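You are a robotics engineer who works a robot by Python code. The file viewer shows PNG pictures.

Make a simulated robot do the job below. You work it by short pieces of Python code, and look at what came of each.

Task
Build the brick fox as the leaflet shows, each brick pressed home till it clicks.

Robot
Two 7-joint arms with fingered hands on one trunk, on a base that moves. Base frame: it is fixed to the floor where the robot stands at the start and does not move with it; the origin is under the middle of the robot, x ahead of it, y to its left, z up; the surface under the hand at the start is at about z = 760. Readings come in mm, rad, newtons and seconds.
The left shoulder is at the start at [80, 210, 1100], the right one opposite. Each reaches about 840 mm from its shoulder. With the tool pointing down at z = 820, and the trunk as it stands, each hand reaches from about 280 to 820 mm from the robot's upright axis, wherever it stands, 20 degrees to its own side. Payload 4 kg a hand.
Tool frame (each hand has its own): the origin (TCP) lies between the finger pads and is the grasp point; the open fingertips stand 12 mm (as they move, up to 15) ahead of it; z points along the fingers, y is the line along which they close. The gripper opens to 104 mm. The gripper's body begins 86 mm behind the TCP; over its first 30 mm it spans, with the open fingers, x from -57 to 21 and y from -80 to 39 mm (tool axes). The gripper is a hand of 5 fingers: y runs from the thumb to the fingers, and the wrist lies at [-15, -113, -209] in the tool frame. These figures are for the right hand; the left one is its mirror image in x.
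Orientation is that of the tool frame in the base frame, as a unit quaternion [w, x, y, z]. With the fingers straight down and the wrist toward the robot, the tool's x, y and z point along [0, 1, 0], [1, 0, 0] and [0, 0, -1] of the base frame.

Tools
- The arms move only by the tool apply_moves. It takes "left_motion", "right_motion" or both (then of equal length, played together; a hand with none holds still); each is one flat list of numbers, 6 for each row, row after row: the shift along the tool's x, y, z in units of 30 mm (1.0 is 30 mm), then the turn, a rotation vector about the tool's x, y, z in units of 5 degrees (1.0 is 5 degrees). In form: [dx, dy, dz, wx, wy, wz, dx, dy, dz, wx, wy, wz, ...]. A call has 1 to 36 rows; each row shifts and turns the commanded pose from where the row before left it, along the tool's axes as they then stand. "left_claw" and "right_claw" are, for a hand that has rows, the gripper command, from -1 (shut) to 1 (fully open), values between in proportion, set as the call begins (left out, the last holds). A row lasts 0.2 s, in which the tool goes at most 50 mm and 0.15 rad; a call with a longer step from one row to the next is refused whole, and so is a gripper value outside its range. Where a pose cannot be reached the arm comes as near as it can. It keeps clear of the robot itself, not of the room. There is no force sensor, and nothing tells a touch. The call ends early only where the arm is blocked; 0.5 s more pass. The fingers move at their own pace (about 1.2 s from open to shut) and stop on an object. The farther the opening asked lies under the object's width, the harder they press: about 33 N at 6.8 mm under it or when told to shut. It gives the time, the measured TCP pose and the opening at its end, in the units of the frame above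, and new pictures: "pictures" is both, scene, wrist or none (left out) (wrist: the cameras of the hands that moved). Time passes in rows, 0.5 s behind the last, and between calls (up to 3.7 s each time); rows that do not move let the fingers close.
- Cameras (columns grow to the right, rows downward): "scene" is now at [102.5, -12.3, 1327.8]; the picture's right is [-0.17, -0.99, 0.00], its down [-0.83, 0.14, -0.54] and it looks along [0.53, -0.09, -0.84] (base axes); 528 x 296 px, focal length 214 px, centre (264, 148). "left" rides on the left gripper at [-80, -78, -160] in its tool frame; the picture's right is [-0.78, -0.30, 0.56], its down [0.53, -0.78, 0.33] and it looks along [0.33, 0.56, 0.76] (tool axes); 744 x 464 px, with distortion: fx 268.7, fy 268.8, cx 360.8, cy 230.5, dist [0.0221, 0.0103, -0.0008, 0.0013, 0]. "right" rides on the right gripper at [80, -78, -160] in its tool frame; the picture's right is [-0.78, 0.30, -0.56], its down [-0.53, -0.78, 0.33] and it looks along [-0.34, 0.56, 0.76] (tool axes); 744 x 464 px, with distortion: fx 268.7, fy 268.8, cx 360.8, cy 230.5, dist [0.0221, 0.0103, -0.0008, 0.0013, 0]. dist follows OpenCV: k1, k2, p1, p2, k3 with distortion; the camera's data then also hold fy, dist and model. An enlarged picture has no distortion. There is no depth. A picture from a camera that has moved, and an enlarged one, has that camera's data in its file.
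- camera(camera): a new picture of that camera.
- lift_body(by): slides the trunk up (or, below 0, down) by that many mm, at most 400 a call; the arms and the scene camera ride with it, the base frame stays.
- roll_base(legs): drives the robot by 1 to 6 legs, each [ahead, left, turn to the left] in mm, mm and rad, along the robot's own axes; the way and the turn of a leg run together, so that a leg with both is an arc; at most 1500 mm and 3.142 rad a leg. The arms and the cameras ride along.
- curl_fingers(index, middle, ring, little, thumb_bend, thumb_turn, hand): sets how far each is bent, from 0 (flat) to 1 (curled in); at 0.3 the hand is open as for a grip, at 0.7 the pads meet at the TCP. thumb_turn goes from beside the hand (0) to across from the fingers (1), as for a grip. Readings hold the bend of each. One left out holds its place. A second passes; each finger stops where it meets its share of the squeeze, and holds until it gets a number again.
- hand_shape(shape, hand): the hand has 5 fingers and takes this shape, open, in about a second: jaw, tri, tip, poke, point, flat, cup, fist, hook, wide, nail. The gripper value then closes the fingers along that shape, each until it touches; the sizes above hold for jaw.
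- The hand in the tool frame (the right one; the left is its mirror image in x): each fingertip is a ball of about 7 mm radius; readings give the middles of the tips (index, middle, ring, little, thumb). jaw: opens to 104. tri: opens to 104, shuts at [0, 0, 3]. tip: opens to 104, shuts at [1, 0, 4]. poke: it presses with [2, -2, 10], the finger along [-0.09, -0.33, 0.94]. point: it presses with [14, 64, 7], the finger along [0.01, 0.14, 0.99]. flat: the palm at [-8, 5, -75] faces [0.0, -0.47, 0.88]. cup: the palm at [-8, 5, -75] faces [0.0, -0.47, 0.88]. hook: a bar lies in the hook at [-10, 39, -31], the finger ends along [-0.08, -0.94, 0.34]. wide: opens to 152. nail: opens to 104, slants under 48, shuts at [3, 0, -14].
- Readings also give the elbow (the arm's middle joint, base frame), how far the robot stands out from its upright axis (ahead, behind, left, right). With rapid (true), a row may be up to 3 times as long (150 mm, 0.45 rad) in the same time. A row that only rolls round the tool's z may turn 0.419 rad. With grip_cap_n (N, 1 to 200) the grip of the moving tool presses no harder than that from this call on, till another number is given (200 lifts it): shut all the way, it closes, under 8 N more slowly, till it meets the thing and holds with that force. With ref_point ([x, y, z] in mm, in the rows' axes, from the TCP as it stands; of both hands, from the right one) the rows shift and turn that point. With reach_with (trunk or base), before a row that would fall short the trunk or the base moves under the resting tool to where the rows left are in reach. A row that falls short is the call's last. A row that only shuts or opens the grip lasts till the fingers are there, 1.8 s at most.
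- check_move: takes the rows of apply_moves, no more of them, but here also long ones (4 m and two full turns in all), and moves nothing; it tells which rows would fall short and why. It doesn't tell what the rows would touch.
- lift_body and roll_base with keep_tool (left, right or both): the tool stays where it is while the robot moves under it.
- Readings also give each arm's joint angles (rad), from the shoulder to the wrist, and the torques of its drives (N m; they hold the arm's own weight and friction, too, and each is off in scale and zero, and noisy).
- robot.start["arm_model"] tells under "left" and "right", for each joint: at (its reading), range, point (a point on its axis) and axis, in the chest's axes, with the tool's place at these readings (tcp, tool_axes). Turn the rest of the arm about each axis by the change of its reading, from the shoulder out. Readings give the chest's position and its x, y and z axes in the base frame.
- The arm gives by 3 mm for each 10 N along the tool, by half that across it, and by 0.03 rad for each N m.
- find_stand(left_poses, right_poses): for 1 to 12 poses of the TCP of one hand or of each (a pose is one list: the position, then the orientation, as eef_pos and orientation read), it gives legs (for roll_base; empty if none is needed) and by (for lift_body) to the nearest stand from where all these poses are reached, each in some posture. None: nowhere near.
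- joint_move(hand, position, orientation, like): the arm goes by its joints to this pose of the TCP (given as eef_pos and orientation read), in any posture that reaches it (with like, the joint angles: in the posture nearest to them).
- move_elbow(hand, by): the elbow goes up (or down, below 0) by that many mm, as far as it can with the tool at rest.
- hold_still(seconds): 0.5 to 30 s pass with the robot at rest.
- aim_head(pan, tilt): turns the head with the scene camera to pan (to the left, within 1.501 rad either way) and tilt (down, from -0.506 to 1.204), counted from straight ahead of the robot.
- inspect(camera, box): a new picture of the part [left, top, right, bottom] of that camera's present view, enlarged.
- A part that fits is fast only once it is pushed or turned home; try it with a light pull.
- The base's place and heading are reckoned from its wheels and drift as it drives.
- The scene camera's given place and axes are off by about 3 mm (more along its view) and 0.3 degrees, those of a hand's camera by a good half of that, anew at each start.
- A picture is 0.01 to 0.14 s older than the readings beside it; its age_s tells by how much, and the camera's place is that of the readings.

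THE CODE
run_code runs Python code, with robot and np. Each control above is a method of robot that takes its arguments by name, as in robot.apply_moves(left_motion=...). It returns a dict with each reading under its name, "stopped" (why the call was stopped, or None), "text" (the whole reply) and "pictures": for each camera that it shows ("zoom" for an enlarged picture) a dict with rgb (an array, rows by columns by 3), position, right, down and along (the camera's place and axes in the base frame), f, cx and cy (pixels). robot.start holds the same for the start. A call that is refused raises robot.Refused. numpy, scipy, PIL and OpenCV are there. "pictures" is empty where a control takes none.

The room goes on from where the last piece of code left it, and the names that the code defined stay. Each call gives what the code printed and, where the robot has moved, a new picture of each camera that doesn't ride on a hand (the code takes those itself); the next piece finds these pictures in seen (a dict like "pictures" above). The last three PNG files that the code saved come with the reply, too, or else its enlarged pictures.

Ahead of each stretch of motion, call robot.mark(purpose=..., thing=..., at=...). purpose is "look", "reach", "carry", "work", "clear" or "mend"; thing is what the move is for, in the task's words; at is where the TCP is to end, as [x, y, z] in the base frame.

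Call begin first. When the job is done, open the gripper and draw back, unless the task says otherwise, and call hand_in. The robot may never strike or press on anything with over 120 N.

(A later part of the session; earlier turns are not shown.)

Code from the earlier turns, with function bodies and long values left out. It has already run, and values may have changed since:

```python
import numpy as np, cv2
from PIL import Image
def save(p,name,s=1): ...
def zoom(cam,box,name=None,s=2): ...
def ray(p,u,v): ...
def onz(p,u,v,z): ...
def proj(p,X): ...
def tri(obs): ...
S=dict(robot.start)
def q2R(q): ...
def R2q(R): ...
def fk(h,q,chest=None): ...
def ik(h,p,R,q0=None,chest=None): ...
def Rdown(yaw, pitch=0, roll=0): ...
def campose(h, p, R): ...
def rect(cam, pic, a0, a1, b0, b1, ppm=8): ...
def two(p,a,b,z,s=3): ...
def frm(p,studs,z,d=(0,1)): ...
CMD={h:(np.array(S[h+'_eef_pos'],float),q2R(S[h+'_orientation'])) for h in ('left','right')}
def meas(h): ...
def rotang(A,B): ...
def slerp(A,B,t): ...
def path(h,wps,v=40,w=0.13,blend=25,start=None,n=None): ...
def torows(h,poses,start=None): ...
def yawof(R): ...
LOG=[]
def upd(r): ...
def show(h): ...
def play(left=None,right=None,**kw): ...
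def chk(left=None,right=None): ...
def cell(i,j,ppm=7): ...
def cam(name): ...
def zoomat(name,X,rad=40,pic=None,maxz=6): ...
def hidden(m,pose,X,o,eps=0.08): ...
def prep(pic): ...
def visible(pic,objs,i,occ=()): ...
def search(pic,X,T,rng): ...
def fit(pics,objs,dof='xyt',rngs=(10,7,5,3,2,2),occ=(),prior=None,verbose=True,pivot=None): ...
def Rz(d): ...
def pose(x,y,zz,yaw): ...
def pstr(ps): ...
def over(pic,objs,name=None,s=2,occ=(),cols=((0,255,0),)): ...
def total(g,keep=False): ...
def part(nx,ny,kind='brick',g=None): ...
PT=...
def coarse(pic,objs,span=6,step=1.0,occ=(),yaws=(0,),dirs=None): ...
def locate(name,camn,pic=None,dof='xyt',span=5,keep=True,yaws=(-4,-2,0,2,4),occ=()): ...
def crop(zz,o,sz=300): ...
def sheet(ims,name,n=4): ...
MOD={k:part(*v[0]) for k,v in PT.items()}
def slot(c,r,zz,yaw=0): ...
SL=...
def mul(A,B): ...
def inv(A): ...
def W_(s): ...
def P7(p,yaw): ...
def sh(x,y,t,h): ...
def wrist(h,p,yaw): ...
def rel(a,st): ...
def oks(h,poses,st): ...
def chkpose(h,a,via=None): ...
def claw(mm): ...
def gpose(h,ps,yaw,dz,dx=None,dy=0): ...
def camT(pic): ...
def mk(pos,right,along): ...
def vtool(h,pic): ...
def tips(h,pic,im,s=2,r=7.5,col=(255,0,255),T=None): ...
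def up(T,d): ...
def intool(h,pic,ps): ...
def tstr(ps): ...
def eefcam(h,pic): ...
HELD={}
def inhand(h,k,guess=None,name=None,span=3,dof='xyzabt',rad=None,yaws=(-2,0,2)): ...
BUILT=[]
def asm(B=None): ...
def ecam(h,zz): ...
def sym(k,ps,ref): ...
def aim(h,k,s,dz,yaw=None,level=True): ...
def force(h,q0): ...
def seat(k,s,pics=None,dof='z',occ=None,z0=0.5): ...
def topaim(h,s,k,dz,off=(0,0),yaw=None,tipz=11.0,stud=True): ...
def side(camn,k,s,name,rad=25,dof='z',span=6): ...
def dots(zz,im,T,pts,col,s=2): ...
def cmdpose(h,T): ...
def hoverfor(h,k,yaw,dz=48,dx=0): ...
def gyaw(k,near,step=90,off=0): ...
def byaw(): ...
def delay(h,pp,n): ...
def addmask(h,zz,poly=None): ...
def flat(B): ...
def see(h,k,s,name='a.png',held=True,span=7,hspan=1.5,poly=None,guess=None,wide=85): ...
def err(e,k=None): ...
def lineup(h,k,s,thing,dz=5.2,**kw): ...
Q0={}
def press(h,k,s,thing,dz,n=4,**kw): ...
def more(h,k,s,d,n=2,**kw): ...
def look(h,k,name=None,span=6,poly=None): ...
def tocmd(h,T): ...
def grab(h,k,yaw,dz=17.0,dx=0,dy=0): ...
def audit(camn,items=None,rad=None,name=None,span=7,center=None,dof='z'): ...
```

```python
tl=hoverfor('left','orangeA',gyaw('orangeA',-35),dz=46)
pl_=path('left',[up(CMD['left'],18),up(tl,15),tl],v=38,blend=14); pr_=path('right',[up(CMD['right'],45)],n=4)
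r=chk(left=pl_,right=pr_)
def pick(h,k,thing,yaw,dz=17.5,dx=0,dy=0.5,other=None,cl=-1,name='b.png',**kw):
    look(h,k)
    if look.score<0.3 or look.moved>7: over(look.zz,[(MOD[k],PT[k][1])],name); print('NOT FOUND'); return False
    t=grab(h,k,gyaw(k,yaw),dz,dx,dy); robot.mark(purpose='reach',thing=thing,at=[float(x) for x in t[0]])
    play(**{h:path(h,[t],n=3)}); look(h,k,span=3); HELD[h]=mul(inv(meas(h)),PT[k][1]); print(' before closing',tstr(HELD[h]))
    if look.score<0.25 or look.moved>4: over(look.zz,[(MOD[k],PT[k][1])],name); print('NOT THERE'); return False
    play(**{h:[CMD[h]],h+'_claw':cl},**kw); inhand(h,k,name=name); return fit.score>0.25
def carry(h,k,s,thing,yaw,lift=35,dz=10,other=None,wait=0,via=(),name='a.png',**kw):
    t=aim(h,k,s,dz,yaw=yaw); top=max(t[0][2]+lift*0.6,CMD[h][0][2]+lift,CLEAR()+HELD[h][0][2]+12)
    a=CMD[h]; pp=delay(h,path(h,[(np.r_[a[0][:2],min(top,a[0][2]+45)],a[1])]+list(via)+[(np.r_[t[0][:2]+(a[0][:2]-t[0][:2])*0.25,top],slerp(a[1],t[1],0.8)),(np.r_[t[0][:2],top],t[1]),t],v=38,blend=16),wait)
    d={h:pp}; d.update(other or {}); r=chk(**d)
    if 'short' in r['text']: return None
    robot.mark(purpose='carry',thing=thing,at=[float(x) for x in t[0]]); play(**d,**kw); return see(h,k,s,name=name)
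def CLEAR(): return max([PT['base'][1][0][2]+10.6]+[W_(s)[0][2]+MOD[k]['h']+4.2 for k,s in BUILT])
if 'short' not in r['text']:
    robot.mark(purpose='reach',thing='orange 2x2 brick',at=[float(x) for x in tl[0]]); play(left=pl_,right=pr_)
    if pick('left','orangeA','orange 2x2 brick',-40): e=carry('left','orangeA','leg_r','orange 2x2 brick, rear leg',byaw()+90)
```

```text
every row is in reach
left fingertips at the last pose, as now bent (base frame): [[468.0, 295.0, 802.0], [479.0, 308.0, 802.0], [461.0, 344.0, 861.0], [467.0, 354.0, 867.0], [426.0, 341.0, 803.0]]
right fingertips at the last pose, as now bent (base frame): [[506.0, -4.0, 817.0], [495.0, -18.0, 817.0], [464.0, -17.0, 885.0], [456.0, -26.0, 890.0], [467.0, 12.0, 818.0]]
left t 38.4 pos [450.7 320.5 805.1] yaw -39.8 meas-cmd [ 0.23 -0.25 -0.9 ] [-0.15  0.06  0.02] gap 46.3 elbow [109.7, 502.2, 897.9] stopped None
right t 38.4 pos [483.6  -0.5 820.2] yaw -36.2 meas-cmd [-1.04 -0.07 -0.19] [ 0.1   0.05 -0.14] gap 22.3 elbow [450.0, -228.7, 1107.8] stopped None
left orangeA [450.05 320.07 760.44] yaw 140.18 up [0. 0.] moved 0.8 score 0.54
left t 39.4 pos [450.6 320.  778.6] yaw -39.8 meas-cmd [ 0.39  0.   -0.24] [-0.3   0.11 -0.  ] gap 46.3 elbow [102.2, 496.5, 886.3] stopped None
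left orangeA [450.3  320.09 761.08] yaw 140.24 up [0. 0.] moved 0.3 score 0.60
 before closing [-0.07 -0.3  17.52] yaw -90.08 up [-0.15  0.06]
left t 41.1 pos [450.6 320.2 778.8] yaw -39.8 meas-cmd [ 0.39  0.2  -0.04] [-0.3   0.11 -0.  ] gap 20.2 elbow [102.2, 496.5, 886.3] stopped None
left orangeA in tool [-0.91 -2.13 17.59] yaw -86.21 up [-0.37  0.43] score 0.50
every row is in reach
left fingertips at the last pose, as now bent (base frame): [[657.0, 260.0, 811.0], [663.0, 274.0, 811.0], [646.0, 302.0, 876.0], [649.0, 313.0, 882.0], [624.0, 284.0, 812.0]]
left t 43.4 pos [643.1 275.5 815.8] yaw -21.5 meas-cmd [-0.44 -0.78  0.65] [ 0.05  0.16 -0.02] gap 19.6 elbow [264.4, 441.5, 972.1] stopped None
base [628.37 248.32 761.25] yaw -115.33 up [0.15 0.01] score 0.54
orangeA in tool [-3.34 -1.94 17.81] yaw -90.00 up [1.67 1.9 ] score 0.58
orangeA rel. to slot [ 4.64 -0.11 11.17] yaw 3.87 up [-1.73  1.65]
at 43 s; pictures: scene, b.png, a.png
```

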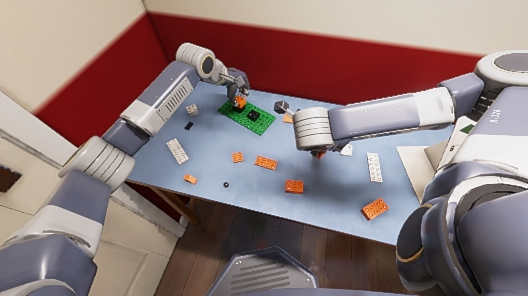

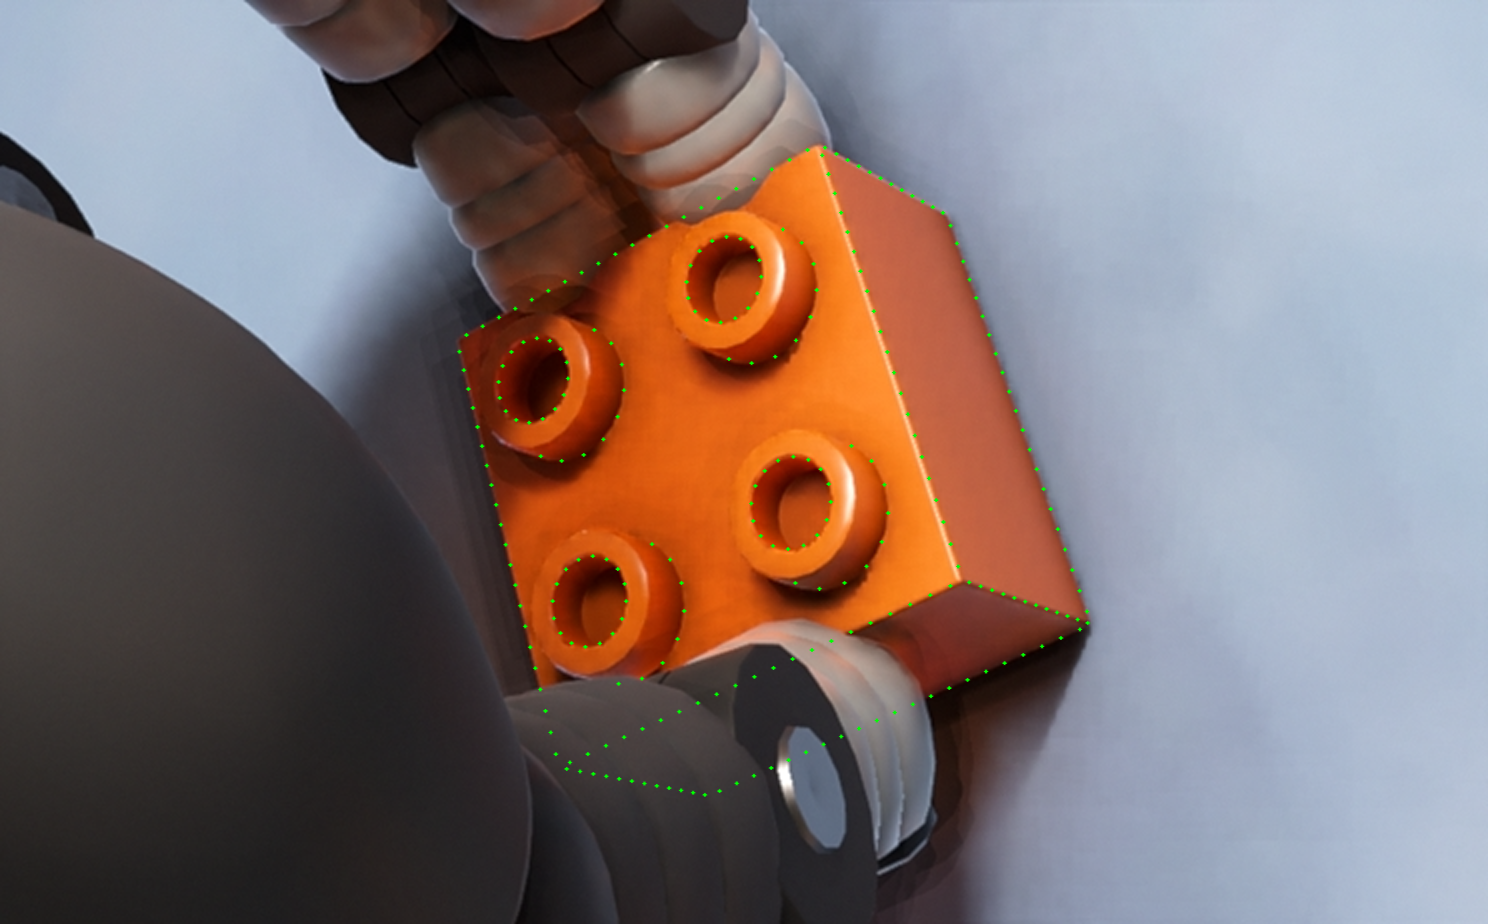

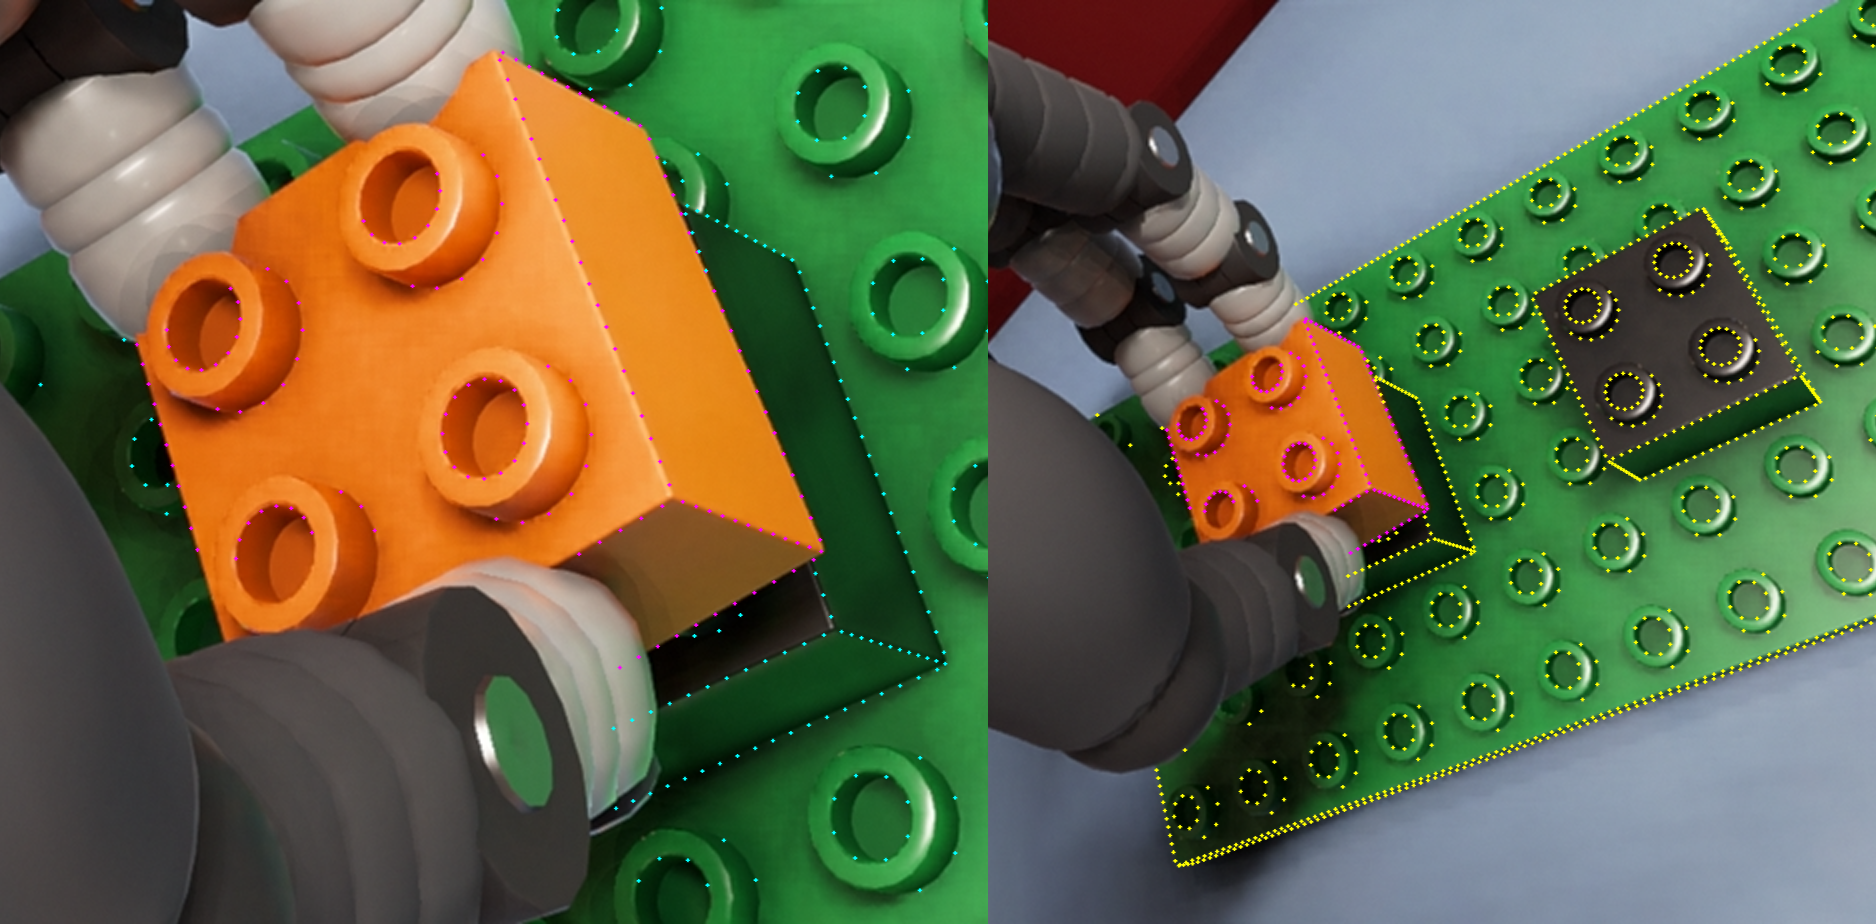

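```python
th='orange 2x2 brick, rear leg'
e=lineup('left','orangeA','leg_r',th,dz=5.0)
if err(e,'orangeA')<0.9: press('left','orangeA','leg_r',th,-13,n=6)
```

```text
left t 44.2 pos [644.7 280.4 810.4] yaw -25.3 meas-cmd [-0.35  0.4   1.29] [-0.31  0.2   0.07] gap 20.8 elbow [258.1, 444.1, 962.1] stopped None
base [628.54 248.45 762.2 ] yaw -115.37 up [0.19 0.05] score 0.57
orangeA in tool [-2.78 -1.83 17.46] yaw -86.91 up [2.75 1.4 ] score 0.13
orangeA rel. to slot [-1.33 -0.41  5.11] yaw -2.98 up [-1.37 -0.62]
at 44 s; pictures: scene, a.png
```

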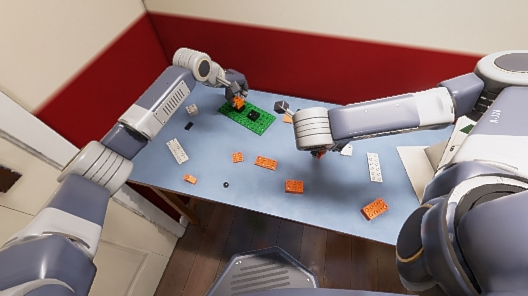

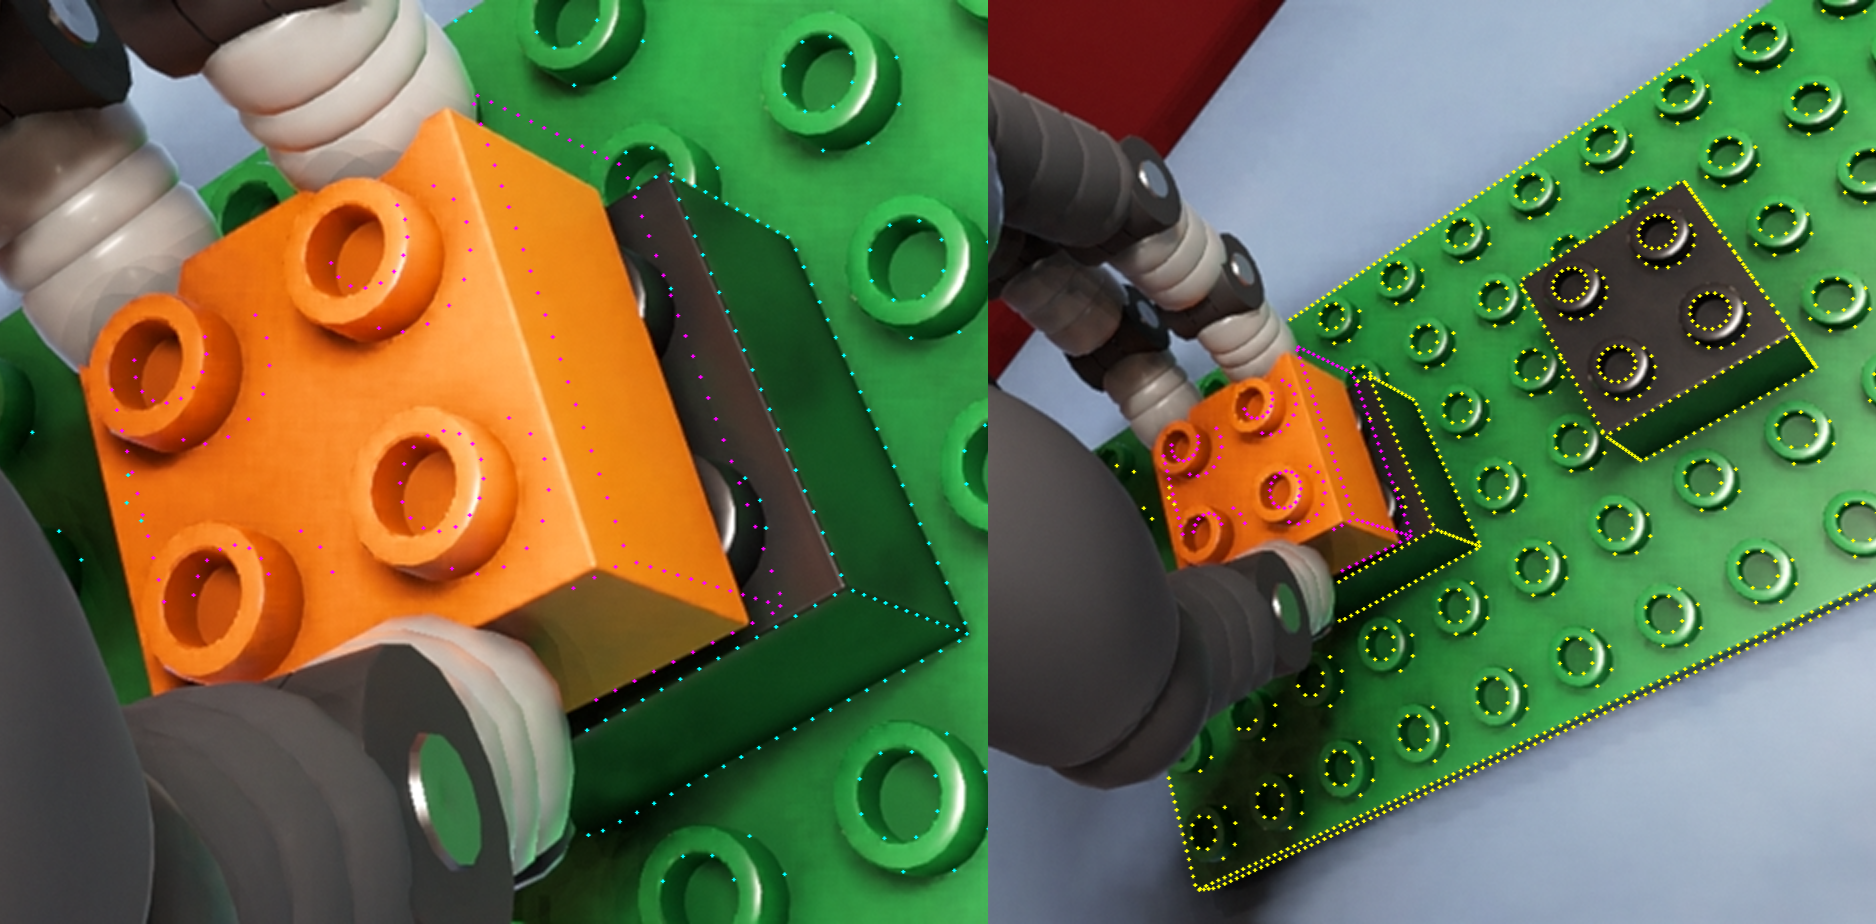

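```python
for L in LOG[-4:]: print(L['t'],L['left_fingertips'],L['left_bend'],L['left_finger_gap'])
def fitheld(zn,m,hp,span):
    rd=m['kind']=='round'; best=None
    for sp,yaws in ((0,(0,)),(span,(0,) if rd else (-6,-4,-2,0,2,4,6))):
        o=coarse(zn,[(m,hp)],sp,0.5,yaws=yaws) if sp else [(m,hp)]
        o=fit(zn,o,'xyzab' if rd else 'xyzabt',rngs=(7,5,4,3,2,2),verbose=False,prior={'a':1.0,'b':1.0} if rd else None)
        if best is None or fit.score>best[0]: best=(fit.score,o)
    return best
def see(h,k,s,name='a.png',held=True,span=7,hspan=6,poly=None,wide=85):
    pp=ecam(h,cam(h)); T=W_(s); E=meas(h); m=MOD[k]
    hp=mul(E,HELD[h]) if held else T
    rad=max(np.hypot(m['a'],m['b'])+8,20)
    zn=addmask(h,ecam(h,zoomat(h,(hp[0]+T[0])/2+[0,0,m['h']/3],rad,pp)),poly)
    zw=addmask(h,ecam(h,zoomat(h,T[0]*0.5+PT['base'][1][0]*0.5,wide,pp)),poly)
    if held:
        hs,o=fitheld(zn,m,hp,max(hspan,5)); hp=o[0][1]; HELD[h]=mul(inv(E),hp); occ=o
    else: occ=[(m,T)] if (k,s) not in BUILT else []
    B=flat(PT['base'][1]); B=(np.r_[B[0][:2],761.0],B[1]); A=asm(B)
    A=coarse(zw,A,span,0.5,occ=occ,yaws=(-1.5,-0.75,0,0.75,1.5))
    if not held and occ: occ=[(m,mul(A[0][1],SL[s]))]
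    A=fit([zw],A,'xyzt',rngs=(5,4,3),occ=occ,verbose=False,pivot=T[0]); A=fit([zw],A,'xyzabt',rngs=(3,2),occ=occ,verbose=False,pivot=T[0]); A=fit([zn,zw],A,'xyzabt',rngs=(4,3,2,2),occ=occ,verbose=False,pivot=T[0])
    PT['base'][1]=A[0][1]; T=W_(s); see.bs=fit.score; print('base',pstr(A[0][1]),'score %.2f'%fit.score)
    see.zn=zn; see.zw=zw
    if held:
        e=mul(inv(T),sym(k,hp,T)); see.hs=hs; print(k,'in tool',tstr(HELD[h]),'score %.2f'%hs); print(k,'rel. to slot',pstr(e))
    else:
        e=seat(k,s); occ=[(m,mul(T,e))]; A=[x for x,(kk,ss) in zip(A,[(0,0)]+BUILT) if ss!=s]
    if name:
        Image.fromarray(np.hstack([over(zn,occ+A,cols=[(0,0,255)]*len(occ)+[(0,255,255)]*len(A),s=2)[:,250:-250],over(zw,occ+A,cols=[(0,0,255)]*len(occ)+[(255,255,0)]*len(A),s=2)[:,300:-300]])).save(name)
    return e
e=see('left','orangeA','leg_r',span=3)
```

```text
39.4 [[-8.6, 30.0, 4.4], [9.7, 30.1, 4.3], [25.2, -6.7, -54.6], [36.3, -9.3, -60.8], [-0.9, -32.4, 2.8]] [0.53, 0.52, 0.95, 0.96, 0.52, 1.0] 46.3
41.1 [[-10.4, 18.3, 4.2], [5.7, 18.7, 4.6], [25.3, -6.9, -60.4], [35.7, -8.0, -67.3], [0.5, -21.6, 3.3]] [0.61, 0.6, 0.99, 1.0, 0.59, 1.0] 20.2
43.4 [[-11.5, 19.9, 3.4], [9.2, 17.7, 3.6], [25.2, -4.1, -65.2], [36.5, -6.4, -69.7], [-2.4, -20.0, 2.7]] [0.6, 0.62, 1.0, 1.0, 0.59, 1.0] 19.6
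44.2 [[-8.3, 18.9, 4.2], [12.1, 19.1, 4.6], [25.2, -4.1, -65.2], [36.5, -6.4, -69.7], [0.6, -19.6, 1.6]] [0.6, 0.61, 1.0, 1.0, 0.59, 1.0] 20.8
base [628.52 248.43 762.22] yaw -115.37 up [0.19 0.05] score 0.56
orangeA in tool [-0.08 -1.76 17.69] yaw -87.07 up [0.91 2.84] score 0.66
orangeA rel. to slot [-4.06 -0.35  4.92] yaw -2.78 up [0.46 0.81]
at 44 s; pictures: a.png
```

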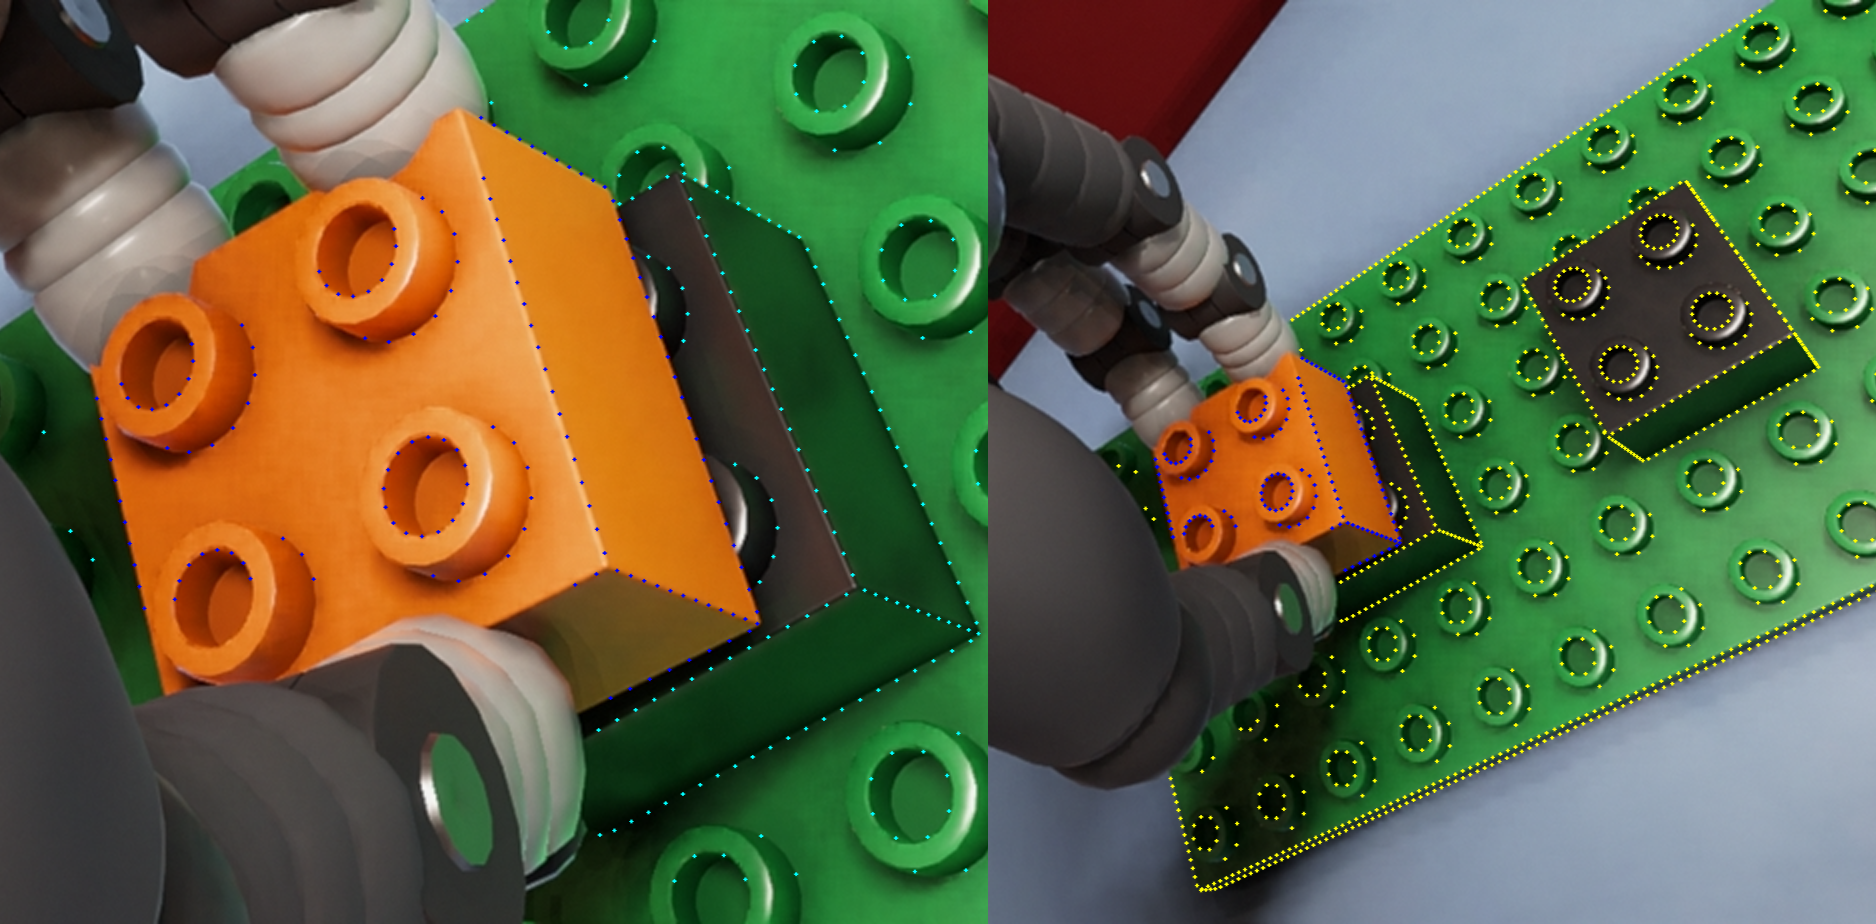

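```python
t=aim('left','orangeA','leg_r',5.0)
play(left=path('left',[t],n=2)+[t],left_claw=-1,grip_cap_n=20); print(S['left_fingertips']); e=see('left','orangeA','leg_r',span=3)
```

```text
left t 45.1 pos [644.  275.7 809.5] yaw -22.5 meas-cmd [ 0.52 -0.76  0.28] [ 0.19 -0.05  0.11] gap 21.8 elbow [257.7, 444.4, 958.8] stopped None
[[-8.3, 18.9, 4.2], [8.7, 19.0, 3.9], [25.2, -4.1, -65.2], [36.5, -6.4, -69.7], [1.2, -21.3, 4.0]]
base [628.14 247.71 761.48] yaw -115.28 up [ 0.06 -0.03] score 0.55
orangeA in tool [-0.94 -2.06 17.67] yaw -84.80 up [1.28 2.33] score 0.69
orangeA rel. to slot [0.5  1.16 4.66] yaw -2.32 up [ 0.09 -0.44]
at 45 s; pictures: scene, a.png
```

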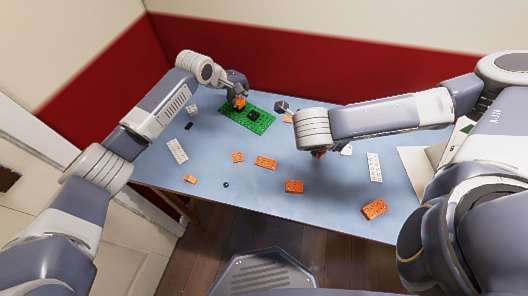

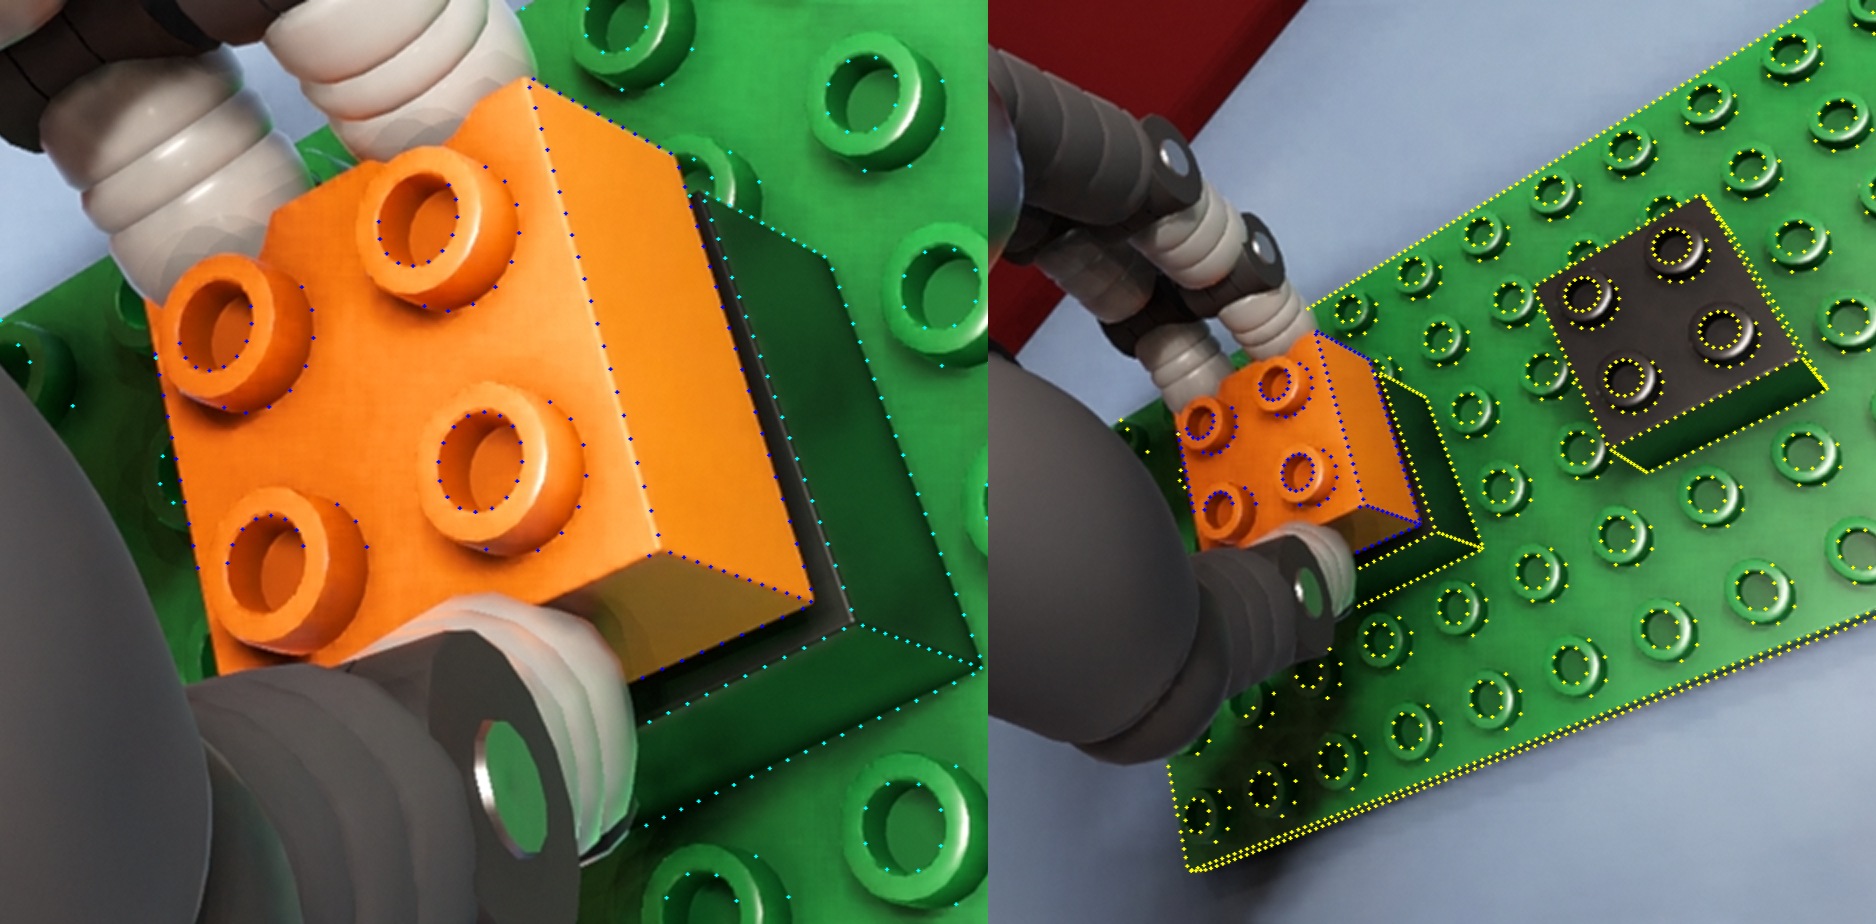

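```python
t=aim('left','orangeA','leg_r',5.0); Q0['left']=np.array(S['left_joint torques'])
robot.mark(purpose='work',thing=th,at=[float(x) for x in up(t,-5)[0]])
play(left=[t,up(t,-2),up(t,-4.5)]); print(S['left_fingertips'],force('left',Q0['left'])); e=see('left','orangeA','leg_r',span=3)
```

```text
left t 45.9 pos [642.7 277.2 808. ] yaw -20.5 meas-cmd [-0.08 -0.23  2.95] [-0.02  0.02 -0.31] gap 21.3 elbow [257.7, 447.4, 961.7] stopped None
[[-9.0, 17.2, 4.4], [9.0, 17.6, 3.5], [25.2, -4.1, -65.2], [36.5, -6.4, -69.7], [1.4, -22.2, 2.6]] (array([-2.25,  1.26,  4.65]), np.float64(3.0))
base [627.13 248.34 760.89] yaw -115.05 up [ 0.13 -0.04] score 0.55
orangeA in tool [-1.08 -2.72 17.68] yaw -85.43 up [1.33 1.75] score 0.69
orangeA rel. to slot [ 0.17 -0.13  3.72] yaw -0.03 up [-0.21 -0.68]
at 46 s; pictures: scene, a.png
```

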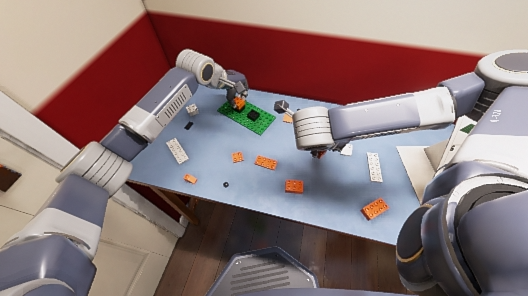

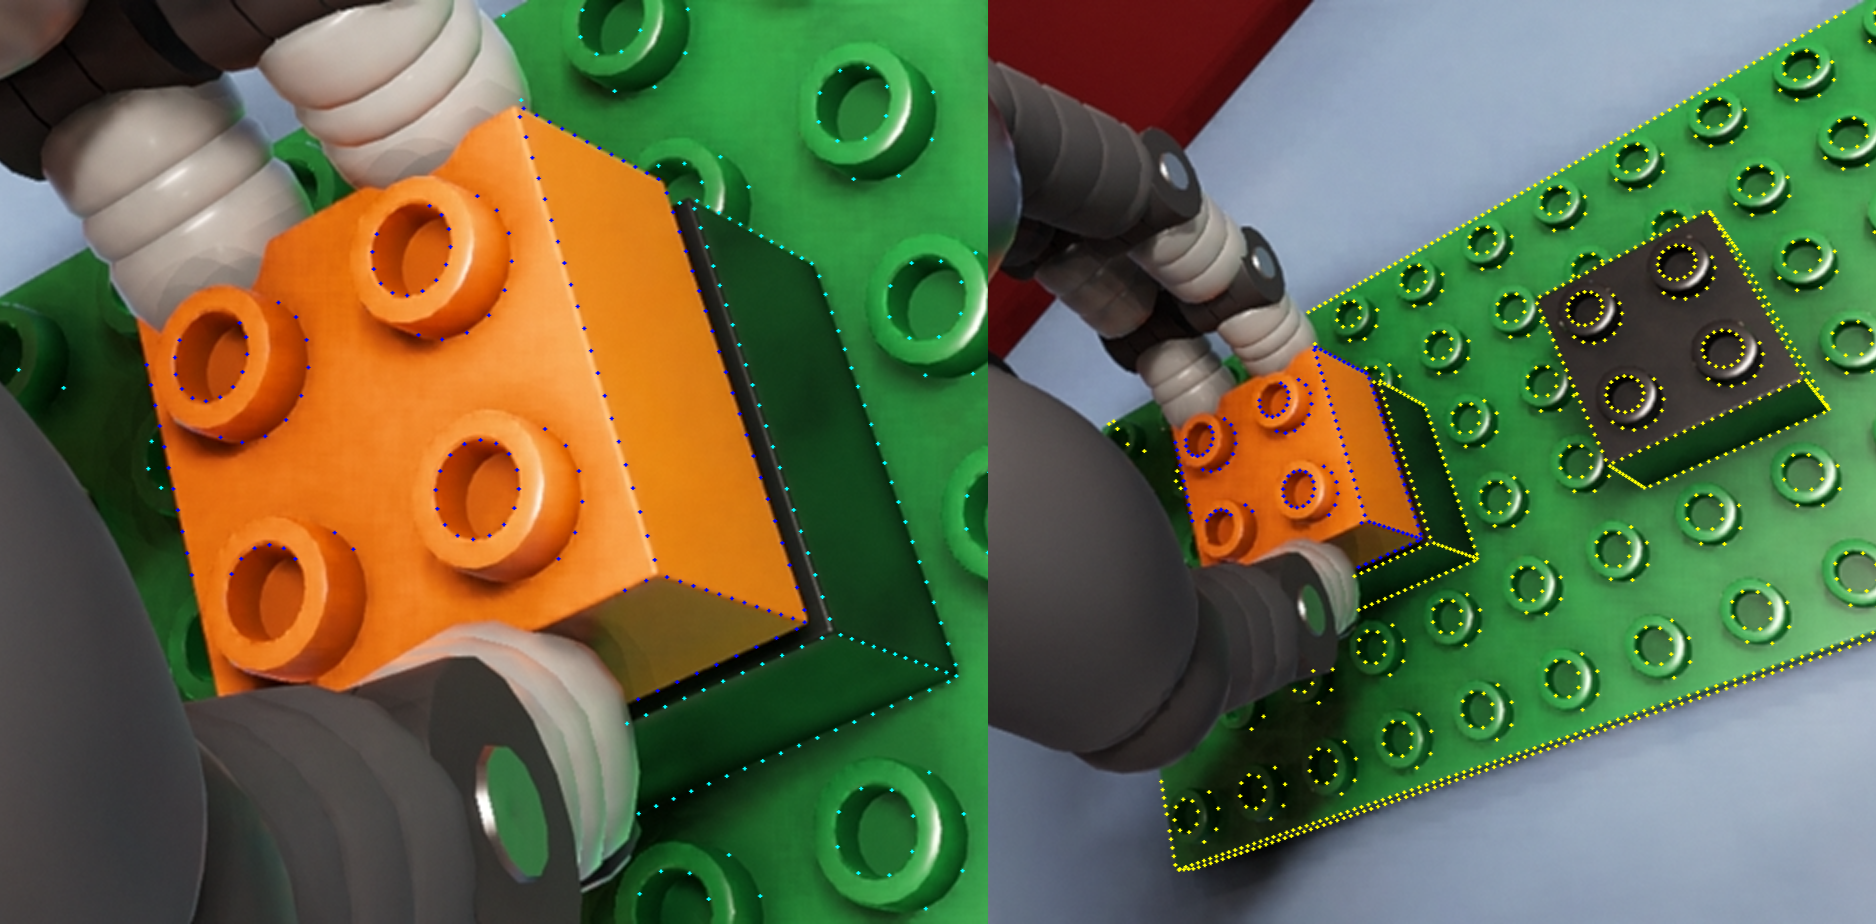

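```python
more('left','orangeA','leg_r',14,n=5); audit('scene',[('orangeA','leg_r')]+BUILT[:0]);
```

```text
left t 47.2 pos [644.2 276.2 803.2] yaw -20.6 meas-cmd [ 1.42 -1.23 12.15] [-0.2  -0.52 -0.41] gap 23.5 elbow [258.5, 443.2, 960.0] stopped None
force (array([-3.31,  1.82, 19.83]), np.float64(17.3))
base [628.6  248.   761.09] yaw -115.17 up [ 0.22 -0.03] score 0.56
orangeA in tool [-0.37 -2.88 16.21] yaw -85.38 up [0.99 2.64] score 0.68
orangeA rel. to slot [ 0.1  -0.03  0.22] yaw -0.04 up [ 0.19 -0.41]
seat orangeA [-0.    0.   -0.12] yaw 0.00 up [-0.  0.] score 0.57
scene base [630.55 251.05 756.27] yaw -114.86 up [0. 0.] 0.54
seat orangeA [0.   0.   0.02] yaw 0.00 up [0. 0.] score 0.49
at 47 s; pictures: scene, a.png
```

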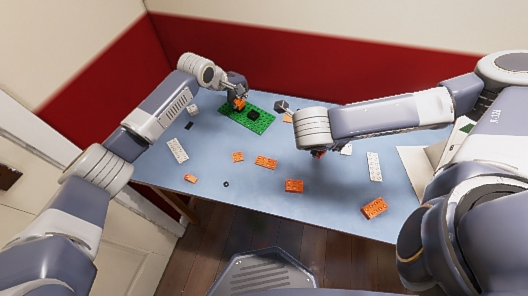

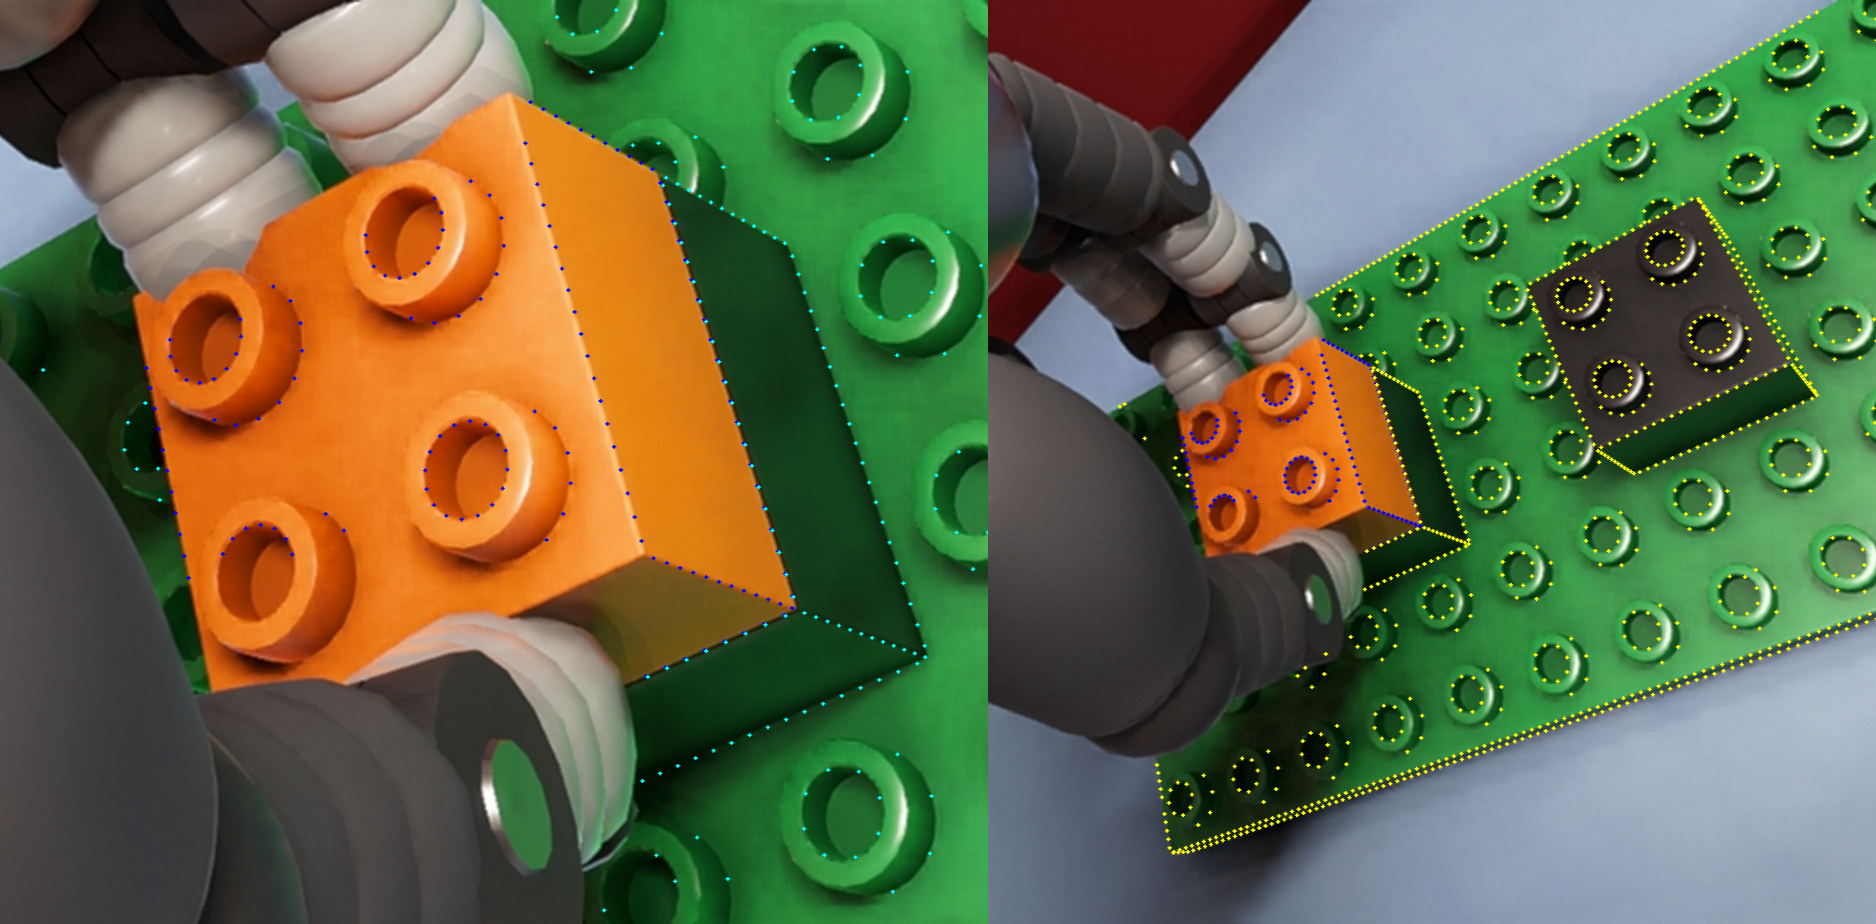

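```python
def letgo(h,k,s,thing,unload,rise=26,op=46,other=None,name='a.png'):
    robot.mark(purpose='clear',thing=thing,at=[float(x) for x in up(CMD[h],unload+rise)[0]])
    play(**{h:path(h,[up(CMD[h],unload)],n=2)})
    play(**{h:[CMD[h]]+path(h,[up(CMD[h],rise)],n=3),h+'_claw':claw(op)})
    return see(h,k,s,held=False,name=name)
letgo('left','orangeA','leg_r',th,11); BUILT.append(('orangeA','leg_r'))
sc=cam('scene'); zd=zoom('scene',[0,60,200,296],'b.png',3)
for u,v in[(5,178),(0,172),(15,180)]:
    o,d=ray(sc,u,v); print(o+d*(650-o[1])/d[1])
```

```text
left t 47.9 pos [642.9 276.8 805.3] yaw -20.5 meas-cmd [ 0.12 -0.63  3.25] [-0.09  0.12 -0.25] gap 23.2 elbow [256.1, 444.1, 960.6] stopped None
left t 50.0 pos [643.9 277.1 826.9] yaw -20.5 meas-cmd [ 1.12 -0.33 -1.15] [-0.02  0.02 -0.25] gap 45.1 elbow [261.2, 447.7, 970.6] stopped None
base [627.41 247.88 760.11] yaw -114.98 up [ 0.08 -0.04] score 0.54
seat orangeA [-0.    0.   -0.08] yaw -0.00 up [-0.  0.] score 0.58
[225.58 650.   933.58]
[231.85 650.   948.44]
[229.27 650.   915.76]
at 50 s; pictures: scene, a.png, b.png
```

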